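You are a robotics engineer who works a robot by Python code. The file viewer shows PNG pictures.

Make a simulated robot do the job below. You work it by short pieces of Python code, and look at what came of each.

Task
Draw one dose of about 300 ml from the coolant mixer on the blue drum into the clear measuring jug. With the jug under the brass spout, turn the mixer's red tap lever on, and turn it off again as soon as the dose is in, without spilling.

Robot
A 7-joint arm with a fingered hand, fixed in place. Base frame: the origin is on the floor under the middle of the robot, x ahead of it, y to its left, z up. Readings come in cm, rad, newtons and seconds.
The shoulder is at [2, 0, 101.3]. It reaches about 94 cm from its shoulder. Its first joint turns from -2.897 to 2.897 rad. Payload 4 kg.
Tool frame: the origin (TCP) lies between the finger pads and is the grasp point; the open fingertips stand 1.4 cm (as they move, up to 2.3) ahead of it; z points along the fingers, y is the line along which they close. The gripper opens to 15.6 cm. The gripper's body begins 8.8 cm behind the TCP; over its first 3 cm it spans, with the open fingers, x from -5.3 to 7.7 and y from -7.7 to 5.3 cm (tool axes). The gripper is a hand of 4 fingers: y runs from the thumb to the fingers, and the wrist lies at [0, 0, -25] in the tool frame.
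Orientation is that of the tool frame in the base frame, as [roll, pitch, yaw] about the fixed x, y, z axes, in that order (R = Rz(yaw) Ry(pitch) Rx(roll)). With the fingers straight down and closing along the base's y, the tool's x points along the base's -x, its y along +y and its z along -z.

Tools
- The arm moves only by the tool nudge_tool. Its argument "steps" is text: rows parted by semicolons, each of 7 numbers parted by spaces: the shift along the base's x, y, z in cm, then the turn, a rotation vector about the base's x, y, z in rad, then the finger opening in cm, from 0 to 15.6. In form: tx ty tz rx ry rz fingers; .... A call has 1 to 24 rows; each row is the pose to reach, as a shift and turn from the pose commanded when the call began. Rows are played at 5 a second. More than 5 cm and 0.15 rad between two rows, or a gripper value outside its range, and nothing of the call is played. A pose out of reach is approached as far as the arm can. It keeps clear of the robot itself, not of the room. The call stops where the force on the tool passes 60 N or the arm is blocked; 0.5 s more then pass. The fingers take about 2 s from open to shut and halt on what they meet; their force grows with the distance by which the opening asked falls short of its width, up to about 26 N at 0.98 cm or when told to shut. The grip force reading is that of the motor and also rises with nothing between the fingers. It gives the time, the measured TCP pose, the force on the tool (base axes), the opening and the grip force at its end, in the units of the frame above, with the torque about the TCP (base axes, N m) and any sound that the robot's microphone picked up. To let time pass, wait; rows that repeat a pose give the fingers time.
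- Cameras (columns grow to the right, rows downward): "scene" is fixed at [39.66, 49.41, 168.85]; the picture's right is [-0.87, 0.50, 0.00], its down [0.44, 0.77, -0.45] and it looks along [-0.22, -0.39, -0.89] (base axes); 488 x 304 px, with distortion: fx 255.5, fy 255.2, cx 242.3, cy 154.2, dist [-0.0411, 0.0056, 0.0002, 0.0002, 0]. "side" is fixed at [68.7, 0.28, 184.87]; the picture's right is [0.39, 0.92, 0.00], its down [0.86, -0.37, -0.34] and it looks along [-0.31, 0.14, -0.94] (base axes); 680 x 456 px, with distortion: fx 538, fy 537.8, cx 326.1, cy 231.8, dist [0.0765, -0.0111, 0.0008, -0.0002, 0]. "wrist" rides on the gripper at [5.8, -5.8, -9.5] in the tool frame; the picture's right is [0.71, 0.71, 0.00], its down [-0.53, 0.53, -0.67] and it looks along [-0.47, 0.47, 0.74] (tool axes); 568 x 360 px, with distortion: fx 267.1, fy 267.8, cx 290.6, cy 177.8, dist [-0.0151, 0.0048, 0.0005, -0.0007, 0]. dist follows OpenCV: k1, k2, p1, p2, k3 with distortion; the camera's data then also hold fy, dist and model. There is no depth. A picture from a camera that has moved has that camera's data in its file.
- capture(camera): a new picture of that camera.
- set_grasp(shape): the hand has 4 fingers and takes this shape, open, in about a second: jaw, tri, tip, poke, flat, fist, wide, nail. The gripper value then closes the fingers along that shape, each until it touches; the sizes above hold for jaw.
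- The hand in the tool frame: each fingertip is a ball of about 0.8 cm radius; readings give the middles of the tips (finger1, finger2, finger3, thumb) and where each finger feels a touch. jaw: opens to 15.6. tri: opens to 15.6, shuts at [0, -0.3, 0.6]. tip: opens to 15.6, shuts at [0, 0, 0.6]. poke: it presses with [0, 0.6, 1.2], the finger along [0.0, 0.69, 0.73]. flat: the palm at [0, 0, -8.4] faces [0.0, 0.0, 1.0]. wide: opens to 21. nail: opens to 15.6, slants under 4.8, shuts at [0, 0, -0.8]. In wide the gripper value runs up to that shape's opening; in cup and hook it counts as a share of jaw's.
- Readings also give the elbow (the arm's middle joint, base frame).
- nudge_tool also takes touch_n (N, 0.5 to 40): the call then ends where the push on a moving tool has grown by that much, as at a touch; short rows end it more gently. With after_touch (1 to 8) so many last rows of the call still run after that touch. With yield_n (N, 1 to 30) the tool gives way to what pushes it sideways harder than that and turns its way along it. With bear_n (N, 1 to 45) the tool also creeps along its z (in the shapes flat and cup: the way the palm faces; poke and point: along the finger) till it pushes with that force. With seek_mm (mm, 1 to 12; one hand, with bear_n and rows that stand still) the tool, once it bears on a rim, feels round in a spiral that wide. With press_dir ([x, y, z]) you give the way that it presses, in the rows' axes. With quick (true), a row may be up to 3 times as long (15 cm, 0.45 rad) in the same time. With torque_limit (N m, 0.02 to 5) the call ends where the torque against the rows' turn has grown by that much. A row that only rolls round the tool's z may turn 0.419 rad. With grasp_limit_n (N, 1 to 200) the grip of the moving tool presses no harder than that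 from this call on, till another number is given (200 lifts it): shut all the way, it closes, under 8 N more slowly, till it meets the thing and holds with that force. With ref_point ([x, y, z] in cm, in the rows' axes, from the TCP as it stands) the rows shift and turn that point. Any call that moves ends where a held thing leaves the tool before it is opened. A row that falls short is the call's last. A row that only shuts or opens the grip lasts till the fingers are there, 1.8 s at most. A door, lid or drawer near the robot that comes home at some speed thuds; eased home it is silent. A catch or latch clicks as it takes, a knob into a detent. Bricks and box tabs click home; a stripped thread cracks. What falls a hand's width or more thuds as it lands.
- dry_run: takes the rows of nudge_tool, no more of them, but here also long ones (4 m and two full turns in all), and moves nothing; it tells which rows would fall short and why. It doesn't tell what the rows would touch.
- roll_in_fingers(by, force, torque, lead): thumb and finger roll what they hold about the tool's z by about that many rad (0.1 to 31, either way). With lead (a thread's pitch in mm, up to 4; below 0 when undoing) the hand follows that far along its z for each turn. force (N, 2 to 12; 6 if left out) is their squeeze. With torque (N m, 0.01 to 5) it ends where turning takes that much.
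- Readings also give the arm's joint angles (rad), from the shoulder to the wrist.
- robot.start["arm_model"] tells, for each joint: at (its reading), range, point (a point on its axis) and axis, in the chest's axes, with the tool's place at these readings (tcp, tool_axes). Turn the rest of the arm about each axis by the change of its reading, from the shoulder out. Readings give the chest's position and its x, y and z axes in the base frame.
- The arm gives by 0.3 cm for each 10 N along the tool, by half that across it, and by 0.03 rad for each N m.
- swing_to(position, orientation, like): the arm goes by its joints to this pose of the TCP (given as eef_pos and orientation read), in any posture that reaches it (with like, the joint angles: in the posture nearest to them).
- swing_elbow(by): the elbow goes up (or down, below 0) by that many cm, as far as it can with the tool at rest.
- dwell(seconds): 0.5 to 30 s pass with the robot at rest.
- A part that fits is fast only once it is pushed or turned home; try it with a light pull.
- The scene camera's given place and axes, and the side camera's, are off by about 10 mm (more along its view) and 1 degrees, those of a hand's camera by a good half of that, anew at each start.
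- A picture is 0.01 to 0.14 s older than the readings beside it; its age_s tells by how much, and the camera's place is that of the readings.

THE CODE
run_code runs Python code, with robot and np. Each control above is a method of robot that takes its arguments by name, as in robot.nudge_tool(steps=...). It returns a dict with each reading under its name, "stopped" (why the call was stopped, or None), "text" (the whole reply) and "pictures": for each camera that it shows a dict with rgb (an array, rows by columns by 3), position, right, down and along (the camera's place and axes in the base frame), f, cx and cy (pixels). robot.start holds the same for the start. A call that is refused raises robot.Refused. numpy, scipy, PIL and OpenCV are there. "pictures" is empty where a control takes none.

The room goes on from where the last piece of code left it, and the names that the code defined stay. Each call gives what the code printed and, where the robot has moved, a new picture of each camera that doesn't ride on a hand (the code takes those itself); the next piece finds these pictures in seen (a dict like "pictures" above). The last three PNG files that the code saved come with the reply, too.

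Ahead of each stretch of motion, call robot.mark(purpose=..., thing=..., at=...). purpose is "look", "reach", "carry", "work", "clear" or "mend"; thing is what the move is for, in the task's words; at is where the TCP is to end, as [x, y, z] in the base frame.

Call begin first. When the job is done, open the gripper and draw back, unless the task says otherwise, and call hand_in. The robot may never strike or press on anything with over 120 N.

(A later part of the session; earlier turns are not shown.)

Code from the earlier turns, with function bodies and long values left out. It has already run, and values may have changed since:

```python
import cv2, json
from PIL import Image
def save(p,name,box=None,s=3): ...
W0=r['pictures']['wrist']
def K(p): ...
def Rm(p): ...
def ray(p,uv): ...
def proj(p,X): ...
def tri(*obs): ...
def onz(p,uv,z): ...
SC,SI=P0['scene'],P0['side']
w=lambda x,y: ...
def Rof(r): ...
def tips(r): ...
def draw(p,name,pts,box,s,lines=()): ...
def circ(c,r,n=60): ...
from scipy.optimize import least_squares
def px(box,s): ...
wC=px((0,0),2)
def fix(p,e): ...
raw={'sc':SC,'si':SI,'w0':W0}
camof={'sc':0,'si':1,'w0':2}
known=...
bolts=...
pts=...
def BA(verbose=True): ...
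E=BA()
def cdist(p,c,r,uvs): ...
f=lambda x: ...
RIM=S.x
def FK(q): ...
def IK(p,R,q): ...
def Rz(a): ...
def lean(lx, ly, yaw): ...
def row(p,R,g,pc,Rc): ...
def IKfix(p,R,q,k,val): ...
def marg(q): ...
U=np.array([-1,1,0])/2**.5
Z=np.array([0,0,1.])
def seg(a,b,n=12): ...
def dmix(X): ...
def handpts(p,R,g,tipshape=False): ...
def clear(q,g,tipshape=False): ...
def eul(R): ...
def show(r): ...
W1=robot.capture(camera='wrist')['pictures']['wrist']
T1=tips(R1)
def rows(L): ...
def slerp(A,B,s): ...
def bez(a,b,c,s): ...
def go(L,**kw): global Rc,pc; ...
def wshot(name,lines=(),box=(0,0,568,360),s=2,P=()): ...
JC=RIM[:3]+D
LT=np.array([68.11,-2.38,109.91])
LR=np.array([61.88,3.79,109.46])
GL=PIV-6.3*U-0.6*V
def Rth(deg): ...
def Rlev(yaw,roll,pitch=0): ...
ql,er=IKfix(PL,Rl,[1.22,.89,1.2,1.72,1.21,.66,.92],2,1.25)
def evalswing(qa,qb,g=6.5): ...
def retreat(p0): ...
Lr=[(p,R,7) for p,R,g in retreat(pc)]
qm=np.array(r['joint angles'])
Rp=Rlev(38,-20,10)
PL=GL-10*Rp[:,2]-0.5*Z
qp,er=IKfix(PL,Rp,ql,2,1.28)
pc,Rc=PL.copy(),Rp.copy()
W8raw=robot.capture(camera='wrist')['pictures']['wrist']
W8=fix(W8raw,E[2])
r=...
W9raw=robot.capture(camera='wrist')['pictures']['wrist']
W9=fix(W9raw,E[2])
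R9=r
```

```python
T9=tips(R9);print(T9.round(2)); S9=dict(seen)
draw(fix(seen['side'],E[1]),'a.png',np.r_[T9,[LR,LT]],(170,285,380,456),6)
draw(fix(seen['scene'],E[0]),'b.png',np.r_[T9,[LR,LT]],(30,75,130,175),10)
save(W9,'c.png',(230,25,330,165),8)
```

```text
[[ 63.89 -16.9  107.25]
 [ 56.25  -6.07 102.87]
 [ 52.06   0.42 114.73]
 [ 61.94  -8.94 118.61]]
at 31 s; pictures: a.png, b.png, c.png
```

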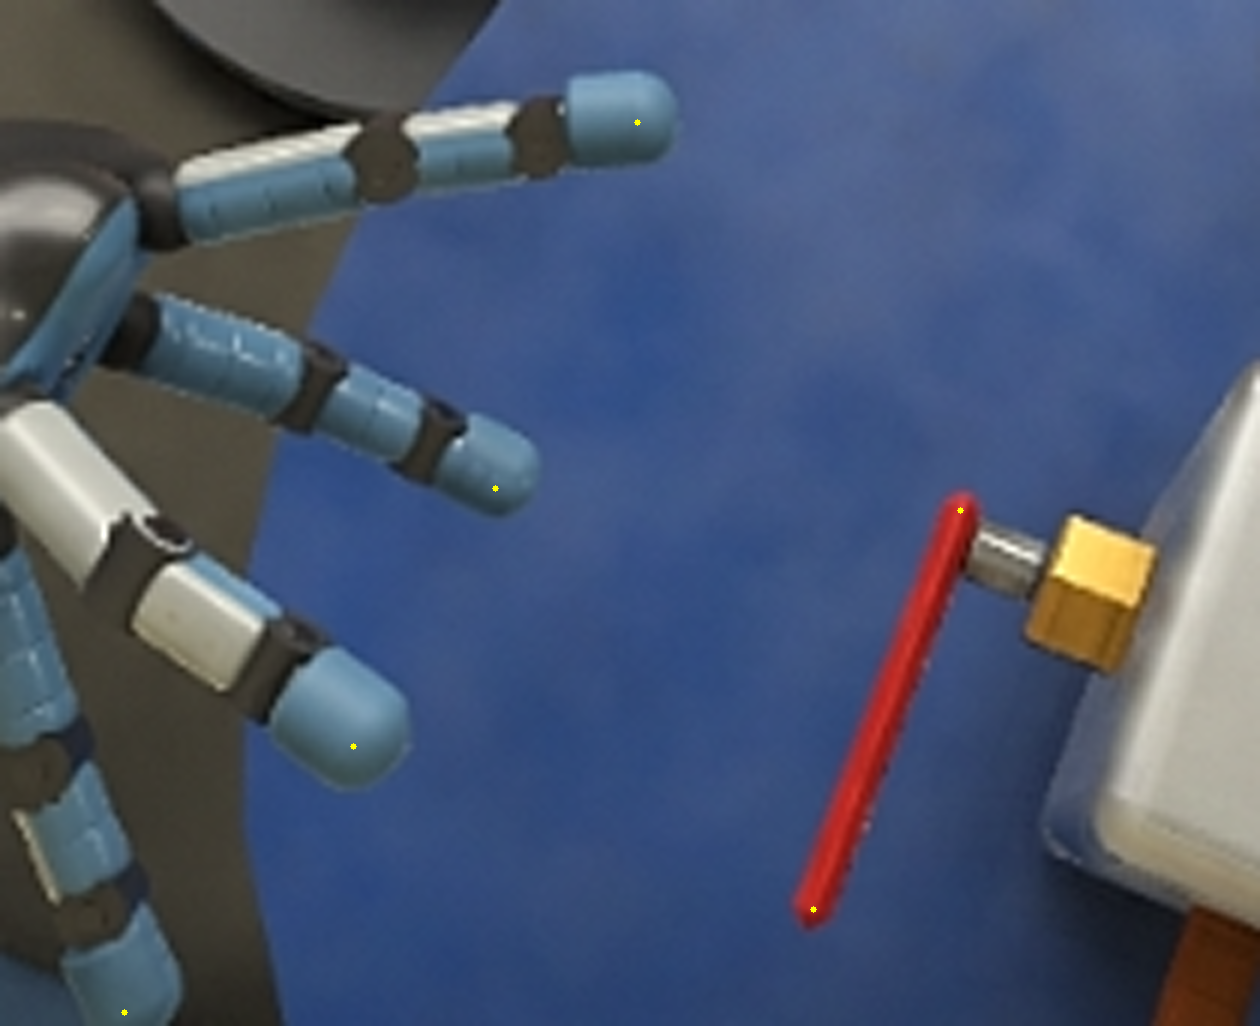

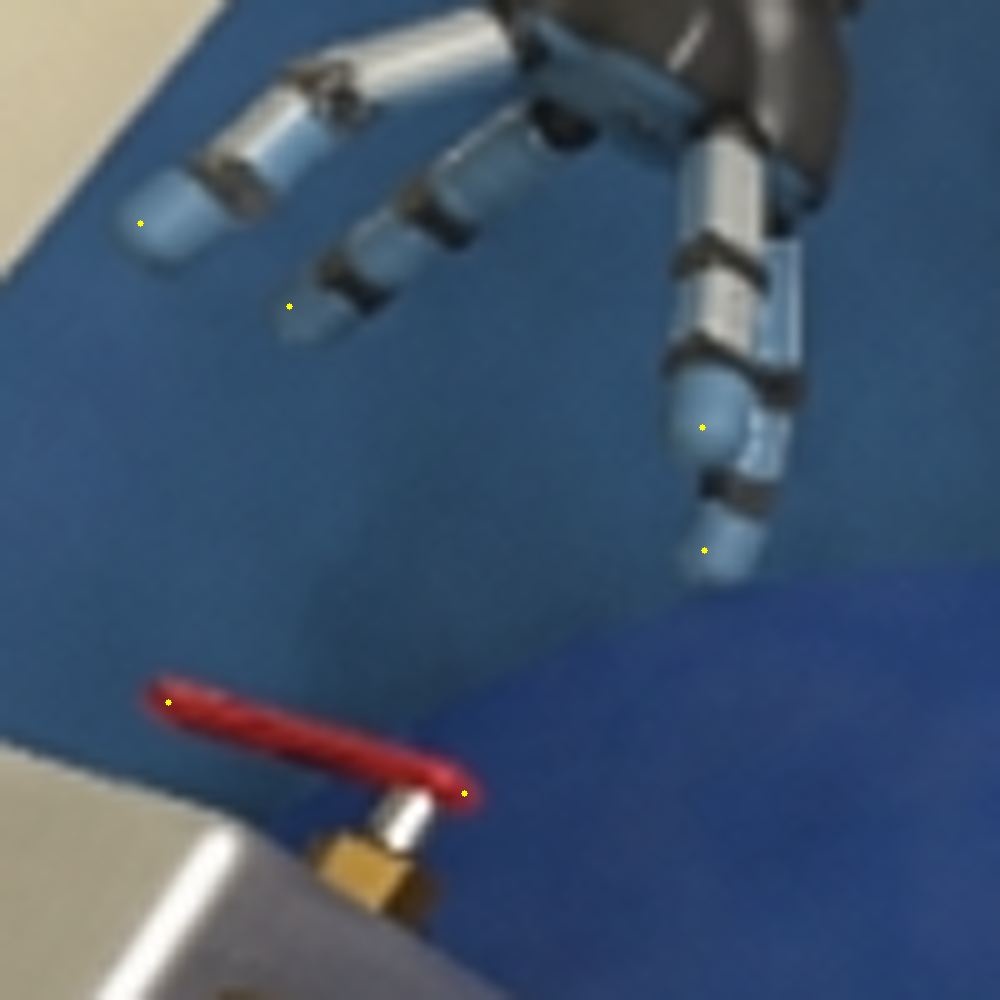

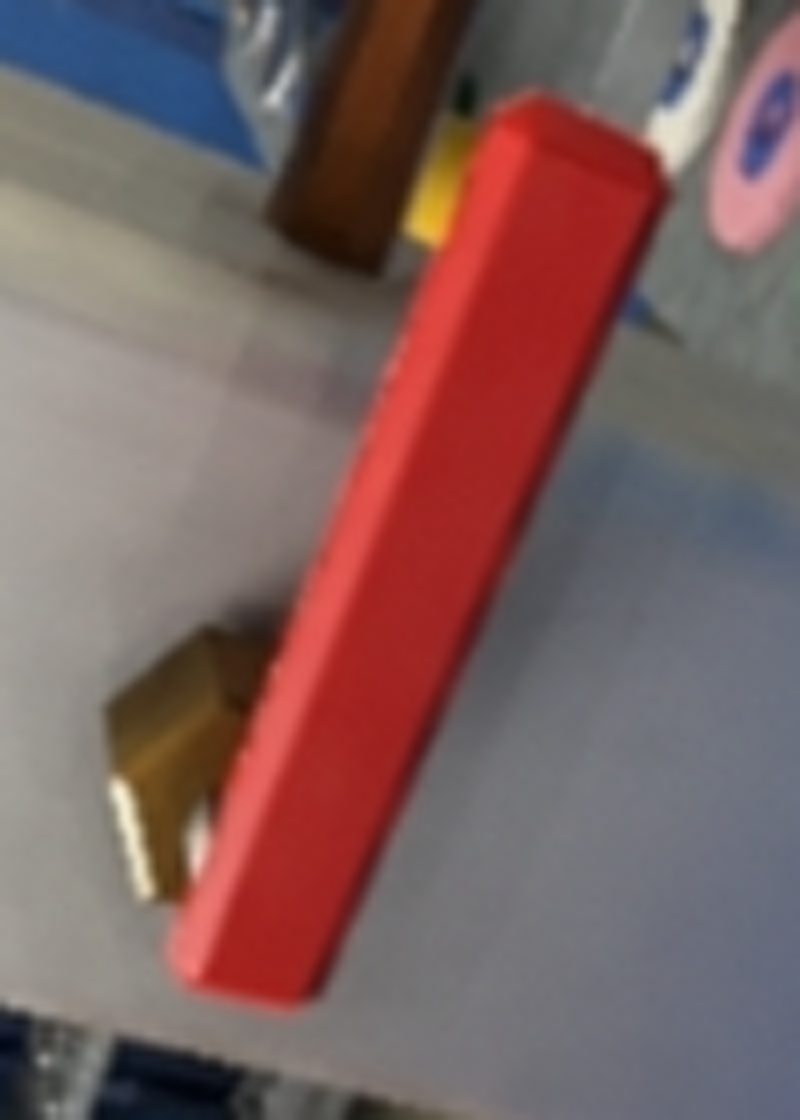

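```python
a9=px((170,285),6);b9=px((30,75),10);c9=px((230,25),8);a1=px((410,70),5);b1=px((100,190),7);c1=px((140,0),3)
raw['w9']=W9raw;camof['w9']=2;raw['w1']=W1;camof['w1']=2
known+=[('si',T9[2],a9(630,116),1),('si',T9[1],a9(494,470),1),('si',T9[3],a9(354,733),1),
 ('sc',T9[3],b9(162,225),.7),('sc',T9[0],b9(312,310),.7),('sc',T9[2],b9(710,425),.7),('sc',T9[1],b9(720,545),.7),
 ('si',T1[0],a1(548,727),1),('si',T1[1],a1(124,595),1),('si',T1[2],a1(226,337),1),('si',T1[3],a1(625,452),1),
 ('sc',T1[0],b1(322,478),1),('sc',T1[3],b1(720,622),1),('sc',T1[1],b1(505,92),1),('w9',T9[1],wC(812,472),3)]
bolts+=[('w1',1,c1(212,310)),('w1',0,c1(348,362)),('w1',-1,c1(361,476)),('w1',2,c1(97,399)),('w1',3,c1(136,518))] if False else []
pts['ltip']=([('sc',b9(148,691)),('si',a9(810,924)),('w9',c9(585,135))],None,.8)
pts['lroot']=([('sc',b9(479,797)),('si',a9(963,493)),('w9',c9(245,975))],None,1)
pts['stip'][0].append(('w9',wC(398,431))); pts['bend'][0].append(('w9',wC(328,422)))
pts['sp1'][0].append(('w1',wC(668,345)));pts['sp2'][0].append(('w1',wC(630,146)))
E=BA()
SCf,SIf,W9=fix(SC,E[0]),fix(SI,E[1]),fix(W9raw,E[2])
print('stem',tri((SCf,b9(402,820)),(SIf,a9(1003,560))),'hex',tri((SCf,b9(372,875)),(SIf,a9(1092,594))))
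```

```text
cost 34.0169548324662 185
[[ 1.318 -0.327  1.105  0.014  0.008  0.021]
 [ 0.074 -0.171  0.599  0.006 -0.003 -0.004]
 [-0.659  0.405  0.395  0.002  0.016  0.008]]
[21.47  4.6   0.76 88.15  0.12 -0.13]
sc [0.3 0.6] sc [ 0.  -0.5] sc [1.8 0.4] si [-1.1 -0.2] si [-0.6 -0.3] si [ 1.1 -0.4] w0 [-4.  -3.7] w0 [ 0.8 -4.8] si [ 0.6 -0.4] si [-0.3  1.2] si [-0.6 -0.2] sc [-0.4 -0.1] sc [-0.6 -0.5] sc [0.4 0.1] sc [-0.4  0.3] si [-1.4  0.1] si [ 0.5 -0.4] si [0.1 0.9] si [-2.9  0.8] sc [ 1.7 -0.5] sc [-0.5 -0.9] sc [0.5 0.3] w9 [-0.3  0.6] 
tab1 [ 7.87 71.61 27.69] [0.34 0.47 0.99] [[-0.1, 0.2], [0.2, 0.1], [0.0, -0.0]]
tab2 [23.76 76.97 28.46] [0.34 0.66 1.17] [[-0.0, 0.1], [0.1, 0.0]]
tab3 [18.14 92.73 28.72] [0.4  0.81 1.21] [[-0.0, 0.0], [0.0, 0.0]]
bx1 [ 4.5920e+01  1.1868e+02 -1.0000e-02] [0.38 0.46 0.2 ] [[-0.0, -0.1], [-0.1, 0.1]]
bx2 [ 19.46 144.81   0.  ] [0.52 0.64 0.2 ] [[0.2, -0.4], [-0.6, -0.5]]
bx3 [ 46.18 119.06  21.8 ] [0.37 1.13 1.44] [[-0.1, 0.2], [0.3, 0.1]]
bx4 [ 20.39 143.79  22.57] [0.8  2.05 2.17] [[0.1, -1.0], [-2.8, -0.4]]
wl1 [-9.24 31.67 -0.  ] [0.49 0.42 0.2 ] [[-0.2, 0.0], [0.0, -0.1]]
wl2 [-5.380e+00  3.531e+01 -1.000e-02] [0.51 0.48 0.2 ] [[-0.5, -1.1], [0.5, -0.2]]
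sp1 [40.04 14.11 88.14] [0.07 0.09 0.17] [[-0.1, 0.1], [0.1, -0.3], [-0.0, -0.2], [0.2, -0.1]]
sp2 [49.01 28.26 88.15] [0.09 0.11 0.22] [[-0.2, 0.2], [1.2, 0.1], [-0.0, -0.7], [0.1, 0.3]]
ltip [ 68.62  -2.53 110.15] [0.11 0.11 0.11] [[1.1, 0.7], [-0.1, -0.2], [-0.1, -0.3]]
lroot [ 62.07   4.   110.02] [0.2  0.17 0.14] [[-1.9, -0.8], [0.5, 1.5], [-0.0, 2.0]]
bend [ 55.02  22.92 116.66] [0.11 0.13 0.14] [[-2.7, -0.2], [0.6, -0.5], [-0.4, -0.1], [0.5, 1.0]]
stip [ 55.12  22.72 112.01] [0.1  0.13 0.14] [[0.1, -0.3], [0.5, 0.1], [-0.5, 0.3], [0.3, 0.6]]
jb [61.32 21.18 87.95] [0.17 0.16 0.37] [[0.7, -0.4], [0.1, 0.3], [0.0, 0.3]]
c1 [ 62.99   9.94 119.19] [0.17 0.19 0.44] [[-0.5, 0.7], [-0.4, -0.3]]
c2 [ 67.93  14.96 119.32] [0.16 0.18 0.39] [[-0.1, 0.1], [-0.1, -0.0]]
stem (array([ 63.55,   4.25, 110.14]), [0.01, 0.01]) hex (array([ 64.77,   5.62, 110.19]), [0.25, 0.25])
at 31 s; pictures: none, as the robot has not moved
```

```python
PIV=np.array([62.62,3.36,110.1]); RHO=6.6
Rc9=Rof(R9); camT=Rc9.T@(W9['position']-np.array(R9['eef_pos'])); camR=Rm(W9)@Rc9
def wcam(p,R):
    q=dict(W9); q['position']=p+R@camT; q['right'],q['down'],q['along']=camR@R.T; return q
JC=np.array([55.15,22.75,102.4])
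for roll in (0,-15,-25):
  for th in (-30,0,15,30,45,60):
    R0=Rlev(43,roll,3); R=Rth(th)@R0; p=PIV+Rth(th)@(-RHO*U-0.55*R0[:,2])
    c=proj(wcam(p,R),circ((JC[0],JC[1],92.7),5.1))
    print(roll,th,c.min(0).round(),c.max(0).round())
```

```text
0 -30 [333. 236.] [366. 314.]
0 0 [235. 253.] [280. 326.]
0 15 [182. 252.] [238. 325.]
0 30 [124. 245.] [195. 318.]
0 45 [ 58. 229.] [150. 305.]
0 60 [-21. 203.] [102. 283.]
-15 -30 [387. 225.] [421. 306.]
-15 0 [294. 255.] [332. 329.]
-15 15 [245. 260.] [290. 333.]
-15 30 [192. 259.] [249. 331.]
-15 45 [136. 252.] [206. 325.]
-15 60 [ 73. 236.] [162. 312.]
-25 -30 [422. 213.] [463. 296.]
-25 0 [332. 252.] [368. 328.]
-25 15 [284. 261.] [326. 334.]
-25 30 [235. 264.] [284. 336.]
-25 45 [182. 261.] [242. 334.]
-25 60 [125. 251.] [200. 325.]
at 31 s; pictures: none, as the robot has not moved
```

```python
def stack(cam,n=6):
    ps=[robot.capture(camera=cam)['pictures'][cam] for _ in range(n)]
    p=dict(ps[-1]); p['rgb']=np.mean([q['rgb'] for q in ps],0).round().astype(np.uint8); p['sd']=np.std([q['rgb'].astype(float) for q in ps],0).mean(); return p
W9s=fix(stack('wrist'),E[2]);SIs=fix(stack('side'),E[1]);SCs=fix(stack('scene'),E[0]);print(W9s['sd'],SIs['sd'],SCs['sd'])
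W0f=fix(W0,E[2])
def unwrap(p,c,a0,a1,z0=87.5,z1=103,s=50,dr=0):
    zs=np.arange(z1,z0,-1/s); an=np.radians(np.linspace(a0,a1,int(abs(a1-a0)/57.3*5.4*s)))
    A,Zz=np.meshgrid(an,zs); rr=4.9+(Zz-88)/14.4+dr
    X=np.c_[(c[0]+rr*np.cos(A)).ravel(),(c[1]+rr*np.sin(A)).ravel(),Zz.ravel()]
    uv=proj(p,X).astype(np.float32).reshape(*A.shape,2)
    im=cv2.remap(p['rgb'],uv[...,0],uv[...,1],cv2.INTER_CUBIC).astype(float)
    red=im[...,0]-im[...,1]; red=red-cv2.GaussianBlur(red,(0,0),25)
    out=np.clip(128+red*12,0,255).astype(np.uint8); out=np.dstack([out]*3).copy()
    for z in range(88,103): cv2.putText(out,str(z),(0,int((z1-z)*s)+4),0,.45,(255,255,0),1)
    return out
C0=np.array([61.22,21.03])
Image.fromarray(np.hstack([unwrap(W0f,C0,-60,60),unwrap(SCf,C0,-60,60)])).save('a.png')
draw(W9s,'b.png',[],(240,175,370,280),9)
draw(SIs,'c.png',[],(370,235,490,345),9)
```

```text
5.24339879762765 0.6895552578059639 0.6637878464217718
at 31 s; pictures: a.png, b.png, c.png
```

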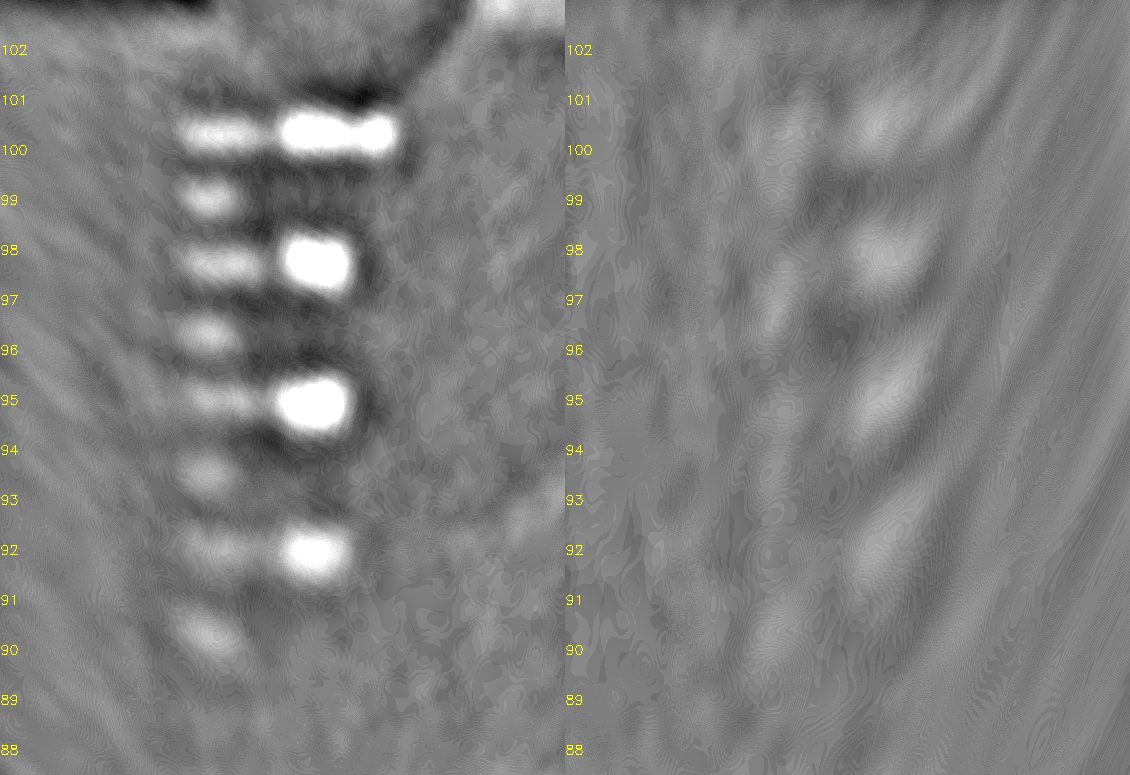

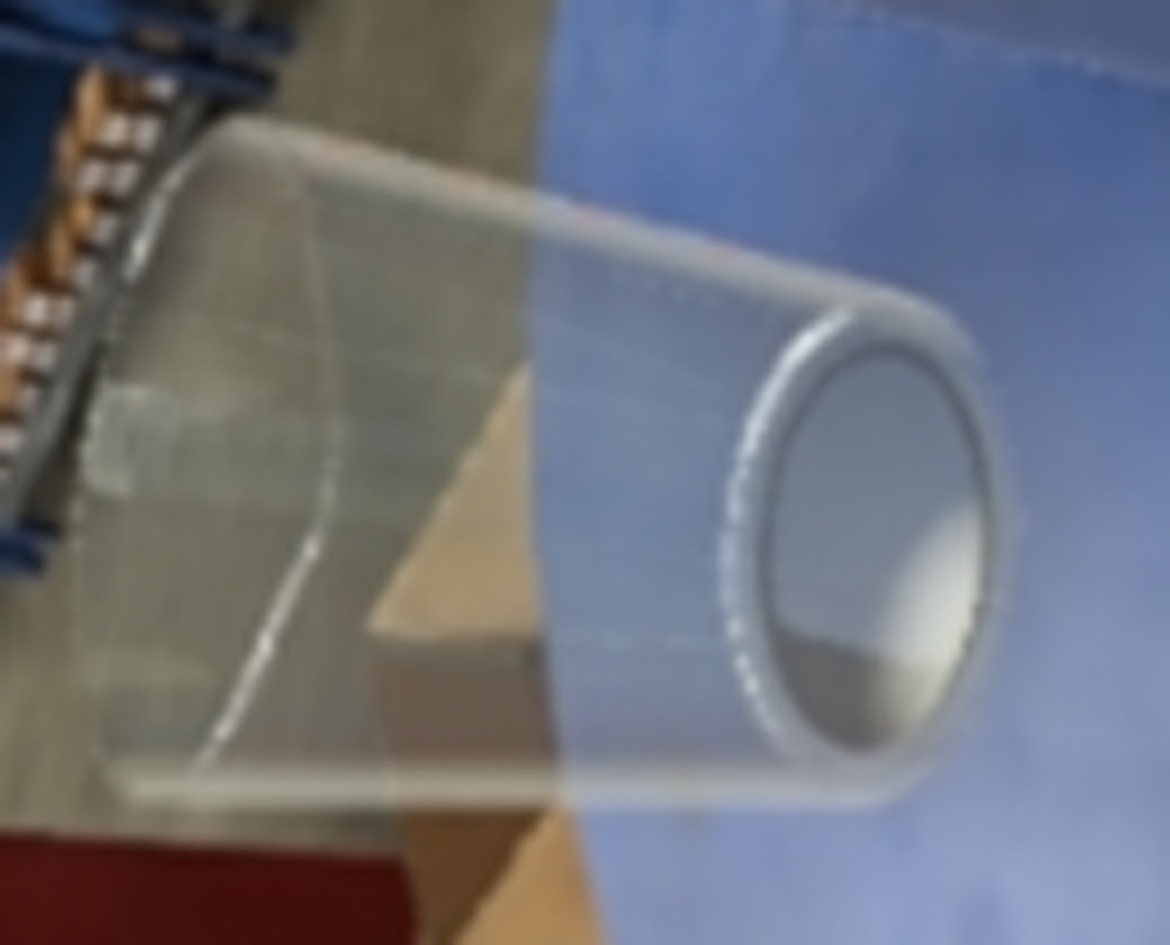

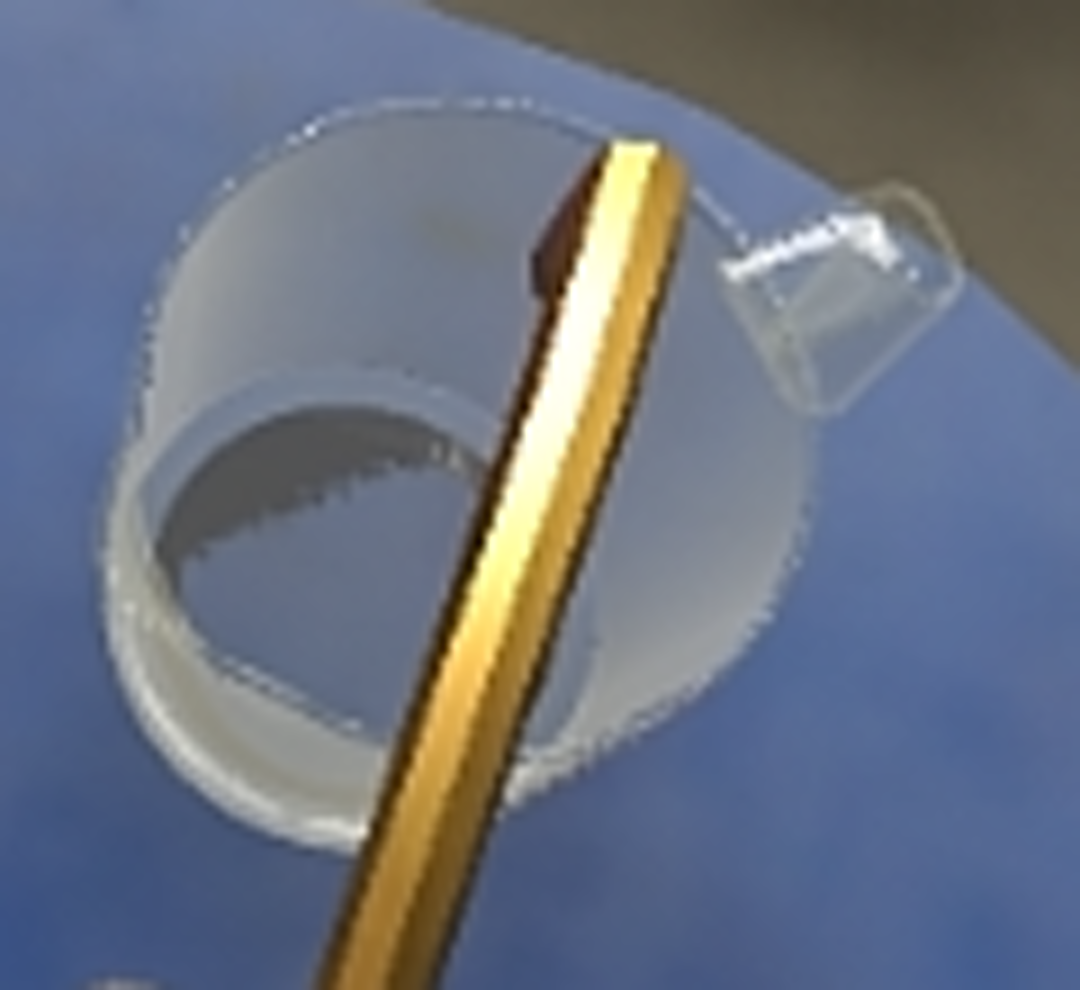

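```python
R0=Rlev(43,-24,3); GL=PIV-RHO*U-0.5*R0[:,2]; print(GL)
def onarc(th,rho_extra=0): return PIV+Rth(th)@(GL-PIV),Rth(th)@R0
ss=(.06,.16,.29,.43,.57,.7,.81,.9,.96,1)
L=[(bez(PL,GL-5*R0[:,2],GL,s),slerp(Rp,R0,min(1,s*1.4)),max(4.4,15-10.6*s/.5)) for s in ss]
print(robot.dry_run(steps=rows(L+[(*onarc(t),4) for t in (15,30,45,60,75,90,45,0,-30,-60,-90)]))['text'])
robot.mark(purpose='reach',thing='red tap lever',at=GL.round(1).tolist())
r=go(L);print(r['text']);R10=r
LT=np.array([68.62,-2.53,110.13]);LR=np.array([62.07,3.95,110.07])
W10=wshot('a.png',[np.array([LR+.8*Z,LT+.8*Z,LT-.8*Z,LR-.8*Z,LR+.8*Z]),circ(JC,5.9),circ((JC[0],JC[1],88.15),4.9)],P=tips(r))
s=fix(robot.capture(camera='side')['pictures']['side'],E[1]);draw(s,'b.png',np.r_[tips(r),[LR,LT]],(230,340,380,456),7)
```

```text
[ 66.92172905  -1.64743661 110.12616798]
every row is in reach
fingertips at the last pose, as now bent (base frame): [[58.2, 5.1, 93.5], [57.0, 8.7, 107.0], [65.4, -0.4, 113.7], [68.4, -1.8, 100.0]]
t: 33.3
eef_pos: [66.79, -1.65, 109.98]
orientation: [-1.63, 0.415, -0.846]
ft_force: [0.0, -0.1, -0.3]
ft_torque: [0.01, 0.03, 0.03]
grip_width: 4.64
grip_force: 0.0
shape: tip
fingertips: [[11.33, -0.14, -0.95], [0.0, 2.82, 0.5], [-11.23, 0.0, -1.08], [0.02, -3.16, 0.58]]
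joint angles: [1.21, 0.808, 1.162, 1.702, 1.22, 0.653, 1.407]
elbow: [13.91, -21.5, 122.59]
joints allow a turn about the tool's z of: [1.571, -6.109]
chest position: [0.04, -0.03, 101.4]
chest axes: [[1.0, 0.0, 0.0], [0.0, 1.0, 0.0], [0.0, 0.0, 1.0]]
at 33 s; pictures: scene, side, a.png, b.png
```

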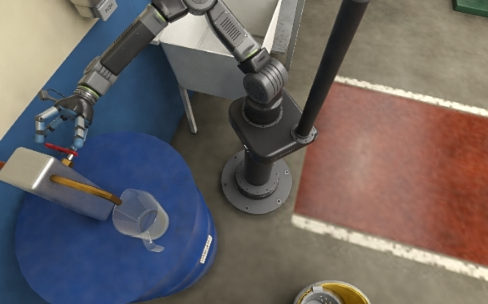

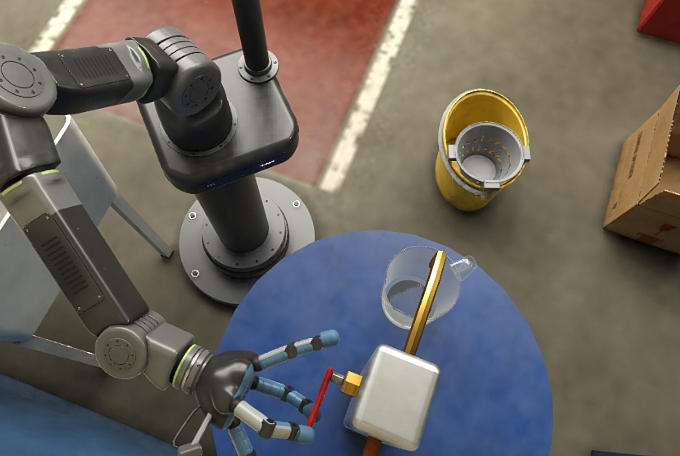

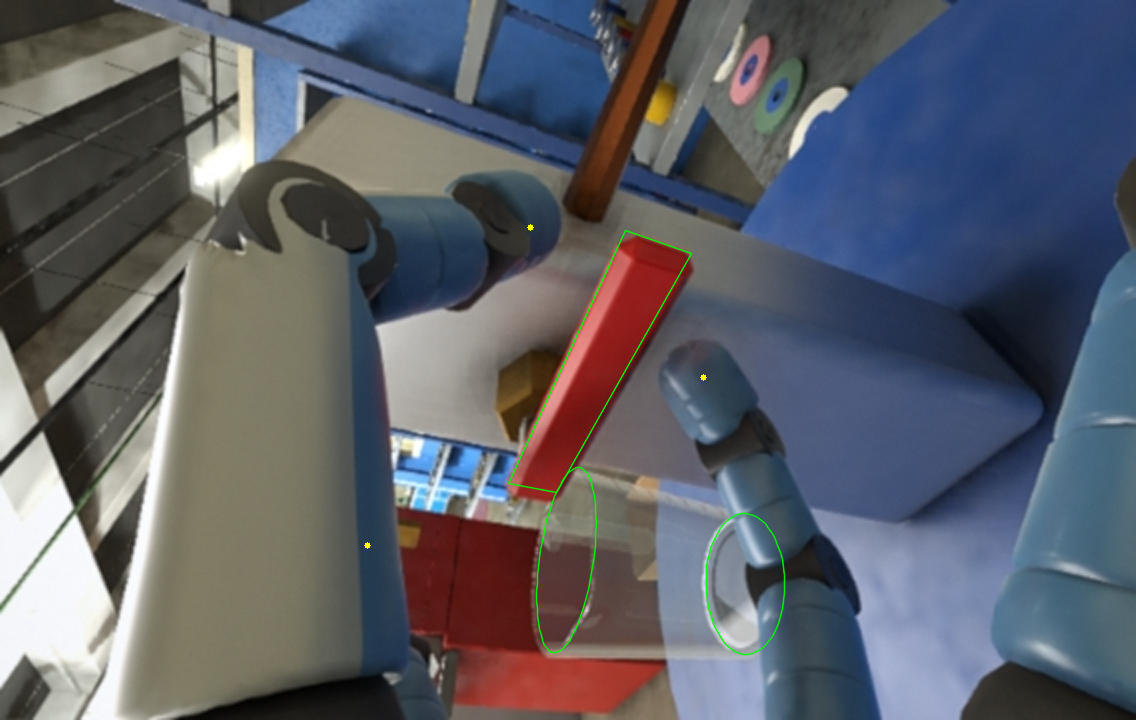

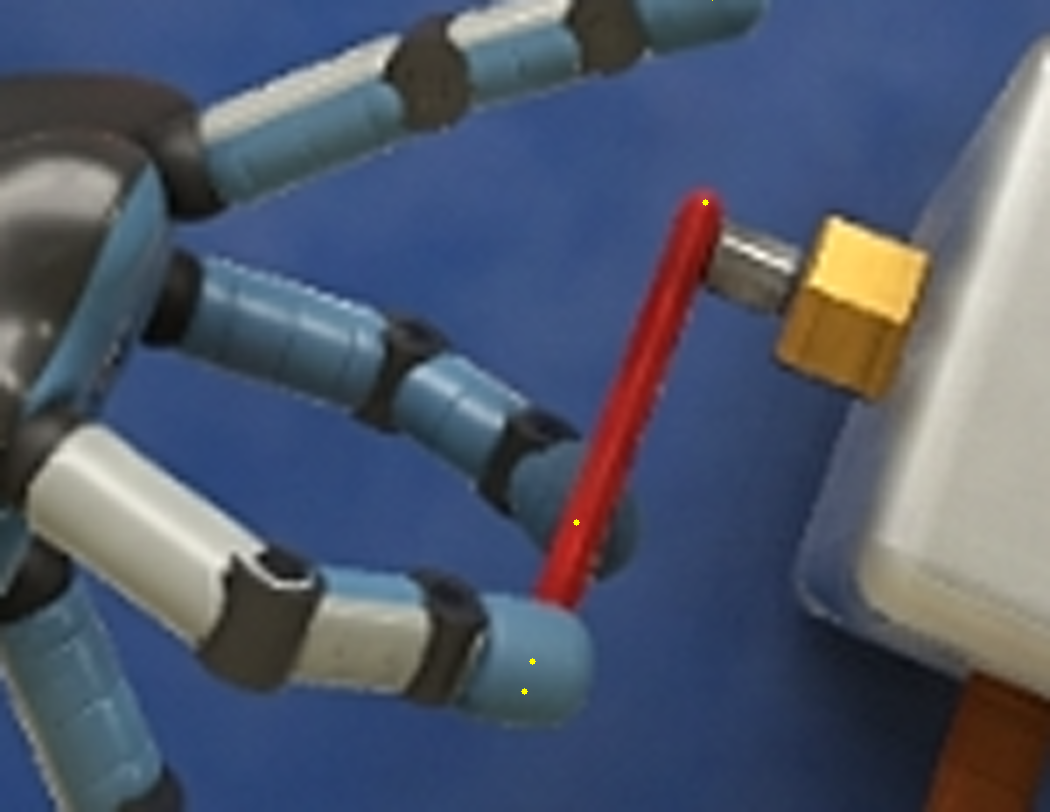

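```python
r=go([(GL,R0,0)],grasp_limit_n=14);print(r['text']);R11=r
W11=fix(stack('wrist',4),E[2]);draw(W11,'a.png',tips(r),(0,0,568,360),2,[np.array([LR+.8*Z,LT+.8*Z,LT-.8*Z,LR-.8*Z,LR+.8*Z])])
SIref=fix(stack('side',4),E[1]);SCref=fix(stack('scene',4),E[0])
```

```text
t: 35.4
eef_pos: [66.95, -1.57, 110.09]
orientation: [-1.63, 0.414, -0.844]
ft_force: [1.0, 2.1, 0.7]
mean force: [0.33, 0.52, -0.02]
ft_torque: [-0.02, -0.05, 0.02]
grip_width: 1.89
grip_force: 14.3
shape: tip
fingertips: [[9.88, 0.04, 0.05], [0.1, 1.67, 0.5], [-10.07, 0.03, -0.1], [0.04, -1.4, 0.48]]
touch: [-, [-0.09, 1.24, 0.52], -, [0.19, -0.95, 0.65]]
joint angles: [1.21, 0.81, 1.162, 1.702, 1.22, 0.653, 1.405]
elbow: [13.84, -21.62, 122.88]
joints allow a turn about the tool's z of: [1.571, -6.109]
chest position: [0.04, -0.02, 101.4]
chest axes: [[1.0, 0.0, 0.0], [0.0, 1.0, -0.0001], [0.0, 0.0001, 1.0]]
at 35 s; pictures: scene, side, a.png
```

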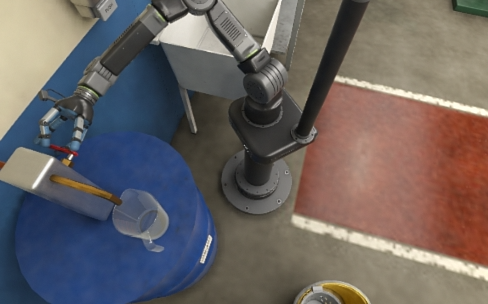

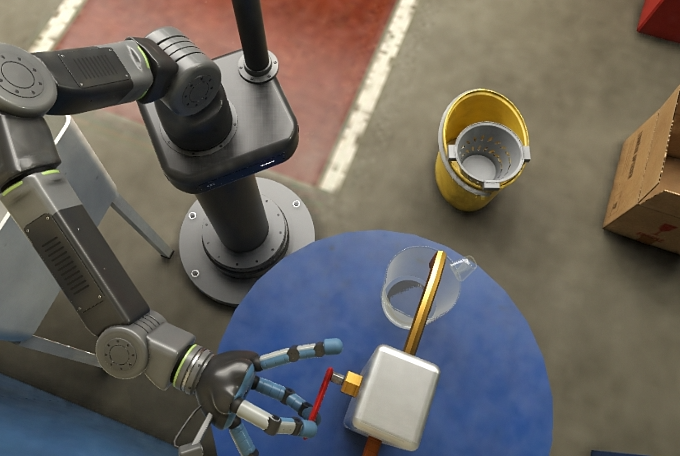

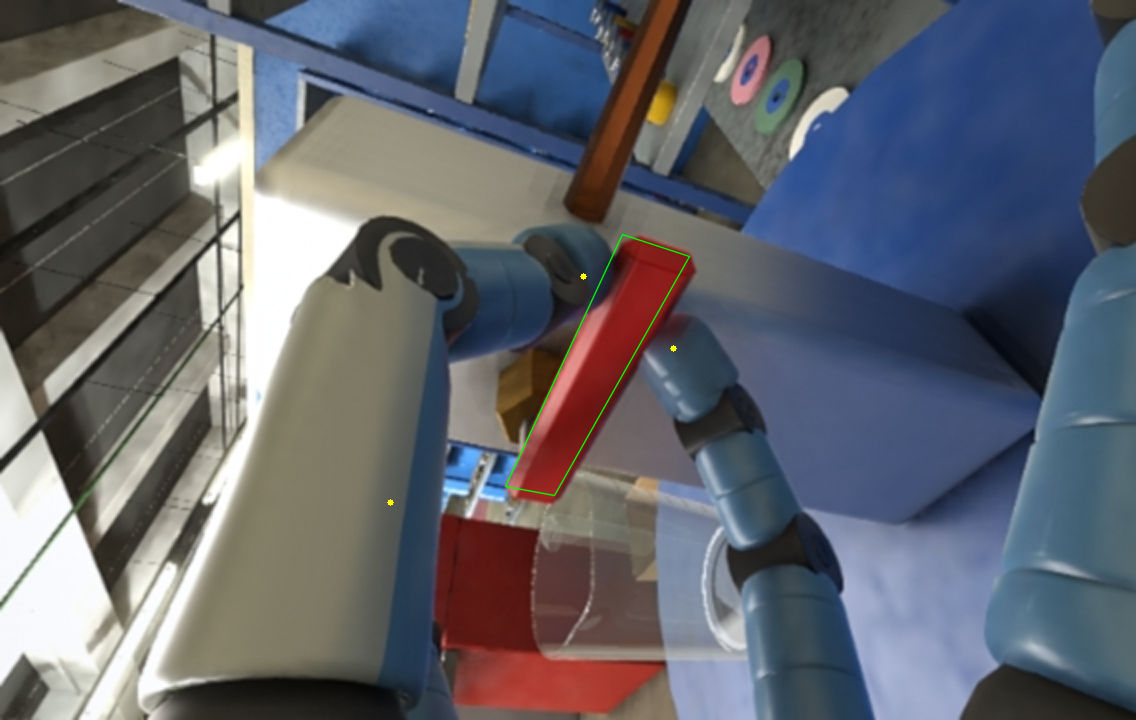

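```python
import time
s9=px((370,235),9);w9b=px((240,175),9)
# jug centre as the side camera sees it (rim and inner floor ring)
rimS=[s9(*a) for a in [(187,232),(230,183),(310,130),(430,103),(520,103),(600,130),(720,215),(812,500),(772,610),(690,695),(600,750)]]
S=least_squares(lambda x:cdist(SIf,(x[0],x[1],102.55),x[2],rimS),[55.1,22.7,5.9],diff_step=1e-3);print('rim',S.x,S.fun.round(1))
botS=[s9(*a) for a in [(162,540),(195,470),(260,420),(340,402),(420,420),(475,458),(200,660),(260,730),(330,765)]]
S2=least_squares(lambda x:cdist(SIf,(x[0],x[1],88.4),x[2],botS),[55.1,22.7,4],diff_step=1e-3);print('floor',S2.x,S2.fun.round(1))
JXY=S.x[:2]
ZS=np.arange(88.5,98,.05)
rin=lambda z:4.78+(z-88.15)/14.4
def wallmap(p,a0,a1,c=None,n=30):
    c=JXY if c is None else c
    A,Zz=np.meshgrid(np.radians(np.linspace(a0,a1,n)),ZS)
    X=np.c_[(c[0]+rin(Zz)*np.cos(A)).ravel(),(c[1]+rin(Zz)*np.sin(A)).ravel(),Zz.ravel()]
    return proj(p,X).astype(np.float32).reshape(*A.shape,2)
def samp(im,m): return cv2.remap(im.astype(np.float32),m[...,0],m[...,1],cv2.INTER_LINEAR)
mSI=wallmap(SIf,135,172); mSC=wallmap(SCf,-50,-10)
stream=seg(np.array([55.12,22.72,110]),np.array([55.12,22.72,90]),40)
mStC=proj(SCf,stream).astype(np.float32)[:,None]; mStI=proj(SIf,stream[12:]).astype(np.float32)[:,None]
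disc=np.concatenate([circ((JXY[0]-1,JXY[1]-1,88.6),rr,20) for rr in (.5,1,1.5,2)]); mD=proj(SIf,disc).astype(np.float32)[:,None]
LOG=[]
def look(cams=('side','scene','wrist')):
    o={}
    for c in cams:
        rr=robot.capture(camera=c); p=rr['pictures'][c]; p['t']=rr['t']-p['age_s']; o[c]=p
    LOG.append(o); return o
def dd(o,c,m):
    ref=SIref if c=='side' else SCref
    return np.abs(samp(o[c]['rgb'],m)-samp(ref['rgb'],m)).mean(-1)
def flowsig(o): return [round(float(v),1) for v in (dd(o,'scene',mStC).mean(),dd(o,'side',mStI).mean(),dd(o,'side',mD).mean())]
for i in range(3):
    t0=time.time();o=look();print([round(o[c]['t'],2) for c in o],flowsig(o),dd(o,'side',mSI).mean(1).max().round(1),round(time.time()-t0,2))
draw(SIref,'a.png',np.r_[stream[::4]],(370,235,490,345),8,[circ((*JXY,z),rin(z)) for z in (88.6,92.55)])
draw(SCref,'b.png',np.r_[stream[::4]],(100,180,180,260),10,[circ((*JXY,z),rin(z)) for z in (88.6,92.55,102.5)])
```

```text
rim [55.08417972 22.70328981  5.88579274] [ 0.   0.   0.   0.4 -0.3 -0.1 -0.1  0.   0.1  0.5 -0.5]
floor [54.6817052  22.79680457  3.66950757] [-0.7 -0.3  0.1  0.1  0.1  0.1  1.   0.3 -0.7]
Traceback (most recent call last):
  File "code30", line 32, in <module>
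    t0=time.time();o=look();print([round(o[c]['t'],2) for c in o],flowsig(o),dd(o,'side',mSI).mean(1).max().round(1),round(time.time()-t0,2))
                     ~~~~^^
  File "code30", line 25, in look
    rr=robot.capture(camera=c); p=rr['pictures'][c]; p['t']=rr['t']-p['age_s']; o[c]=p
                                                            ~~^^^^^
KeyError: 't'
at 35 s; pictures: none, as the robot has not moved
```

```python
t0=time.time();rr=robot.capture(camera='side');print(time.time()-t0,{k:v for k,v in rr.items() if k!='pictures'},[k for k in rr['pictures']['side']])
for i in range(3):
    t0=time.time();rr=robot.capture(camera='wrist');print(round(time.time()-t0,2),rr['text'])
```

```text
0.8684391975402832 {'stopped': None, 'text': 'taken', 'taken': ''} ['position', 'right', 'down', 'along', 'f', 'cx', 'cy', 'fy', 'dist', 'model', 'age_s', 'rgb']
0.6 taken
0.64 taken
0.51 taken
at 35 s; pictures: none, as the robot has not moved
```

```python
def look(t,cams=('side','scene','wrist')):
    o={'t':t}
    for c in cams: o[c]=robot.capture(camera=c)['pictures'][c]
    LOG.append(o); return o
for i in range(2):
    o=look(35.4);t0=time.time();print(flowsig(o),dd(o,'side',mSI).mean(1).max().round(1),dd(o,'scene',mSC).mean(1).max().round(1),round(time.time()-t0,3))
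draw(SIref,'a.png',np.r_[stream[::4]],(370,235,490,345),8,[circ((*JXY,z),rin(z)) for z in (88.6,92.55)])
draw(SCref,'b.png',np.r_[stream[::4]],(100,180,180,260),10,[circ((*JXY,z),rin(z)) for z in (88.6,92.55,102.5)])
```

```text
[0.6, 0.6, 0.5] 0.8 0.7 0.011
[0.5, 0.4, 0.5] 0.7 0.7 0.009
at 35 s; pictures: a.png, b.png
```

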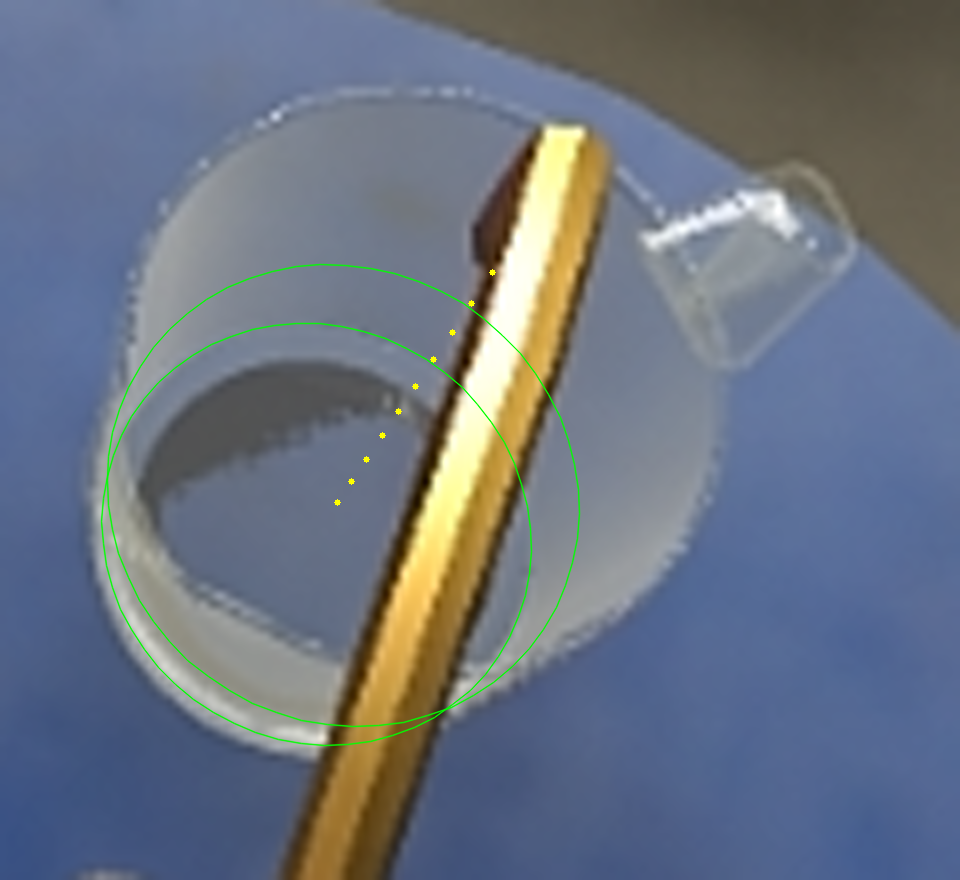

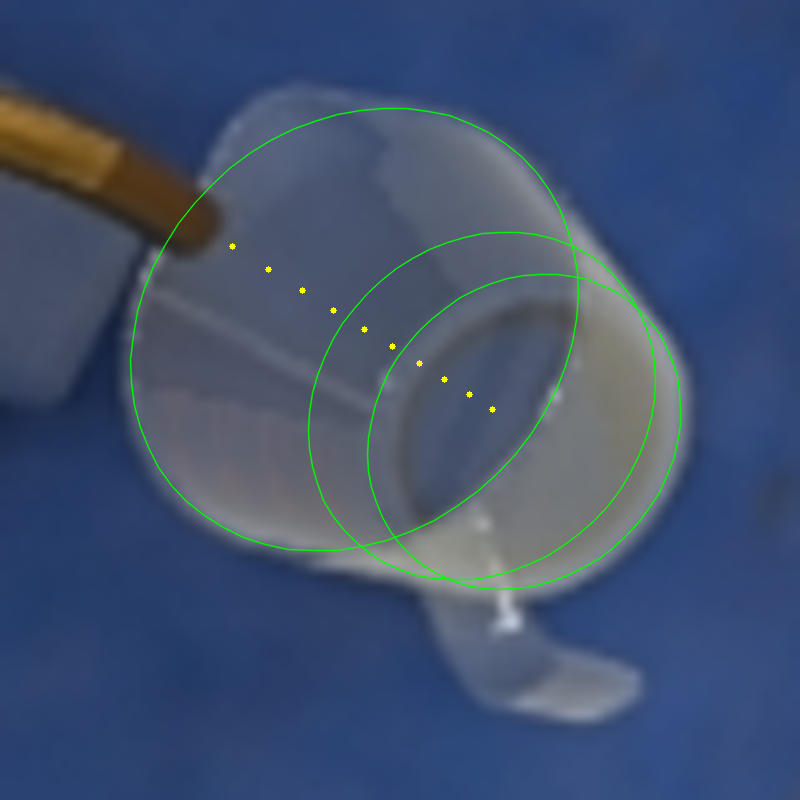

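```python
TH=0.
def turn(to,step=4,**kw):
    global TH
    n=max(1,int(np.ceil(abs(to-TH)/step)))
    r=go([(*onarc(t),0) for t in np.linspace(TH,to,n+1)[1:]],**kw)
    d=np.array(r['eef_pos'])-PIV; meas=np.degrees(np.arctan2(d[2],-d@U))
    TH=to if r['stopped'] is None else meas
    print('t',r['t'],'asked',to,'at',round(meas,1),r['ft_force'],r['ft_torque'],r['fingertips'][1],r['fingertips'][3],r['stopped'],r.get('sound'))
    return r
robot.mark(purpose='work',thing='red tap lever',at=onarc(24)[0].round(1).tolist())
for to in (12,18,24):
    r=turn(to,touch_n=12)
    o=look(r['t']); fs=flowsig(o); print(fs)
    if r['stopped'] or max(fs)>3: break
def views(o,z=()):
    C=[circ((*JXY,h),rin(h)) for h in z]
    draw(fix(o['wrist'],E[2]),'a.png',[],(130,90,430,360),4,C)
    draw(fix(o['side'],E[1]),'b.png',[],(370,235,490,345),7,C)
    draw(fix(o['scene'],E[0]),'c.png',[],(100,180,180,260),9,C)
views(o)
```

```text
t 36.6 asked 12 at 10.5 [3.5, 3.0, -3.9] [-0.05, -0.01, 0.0] [0.09, 1.71, 0.63] [0.05, -1.37, 0.54] None None
[63.9, 36.6, 47.5]
at 37 s; pictures: scene, side, a.png, b.png, c.png
```

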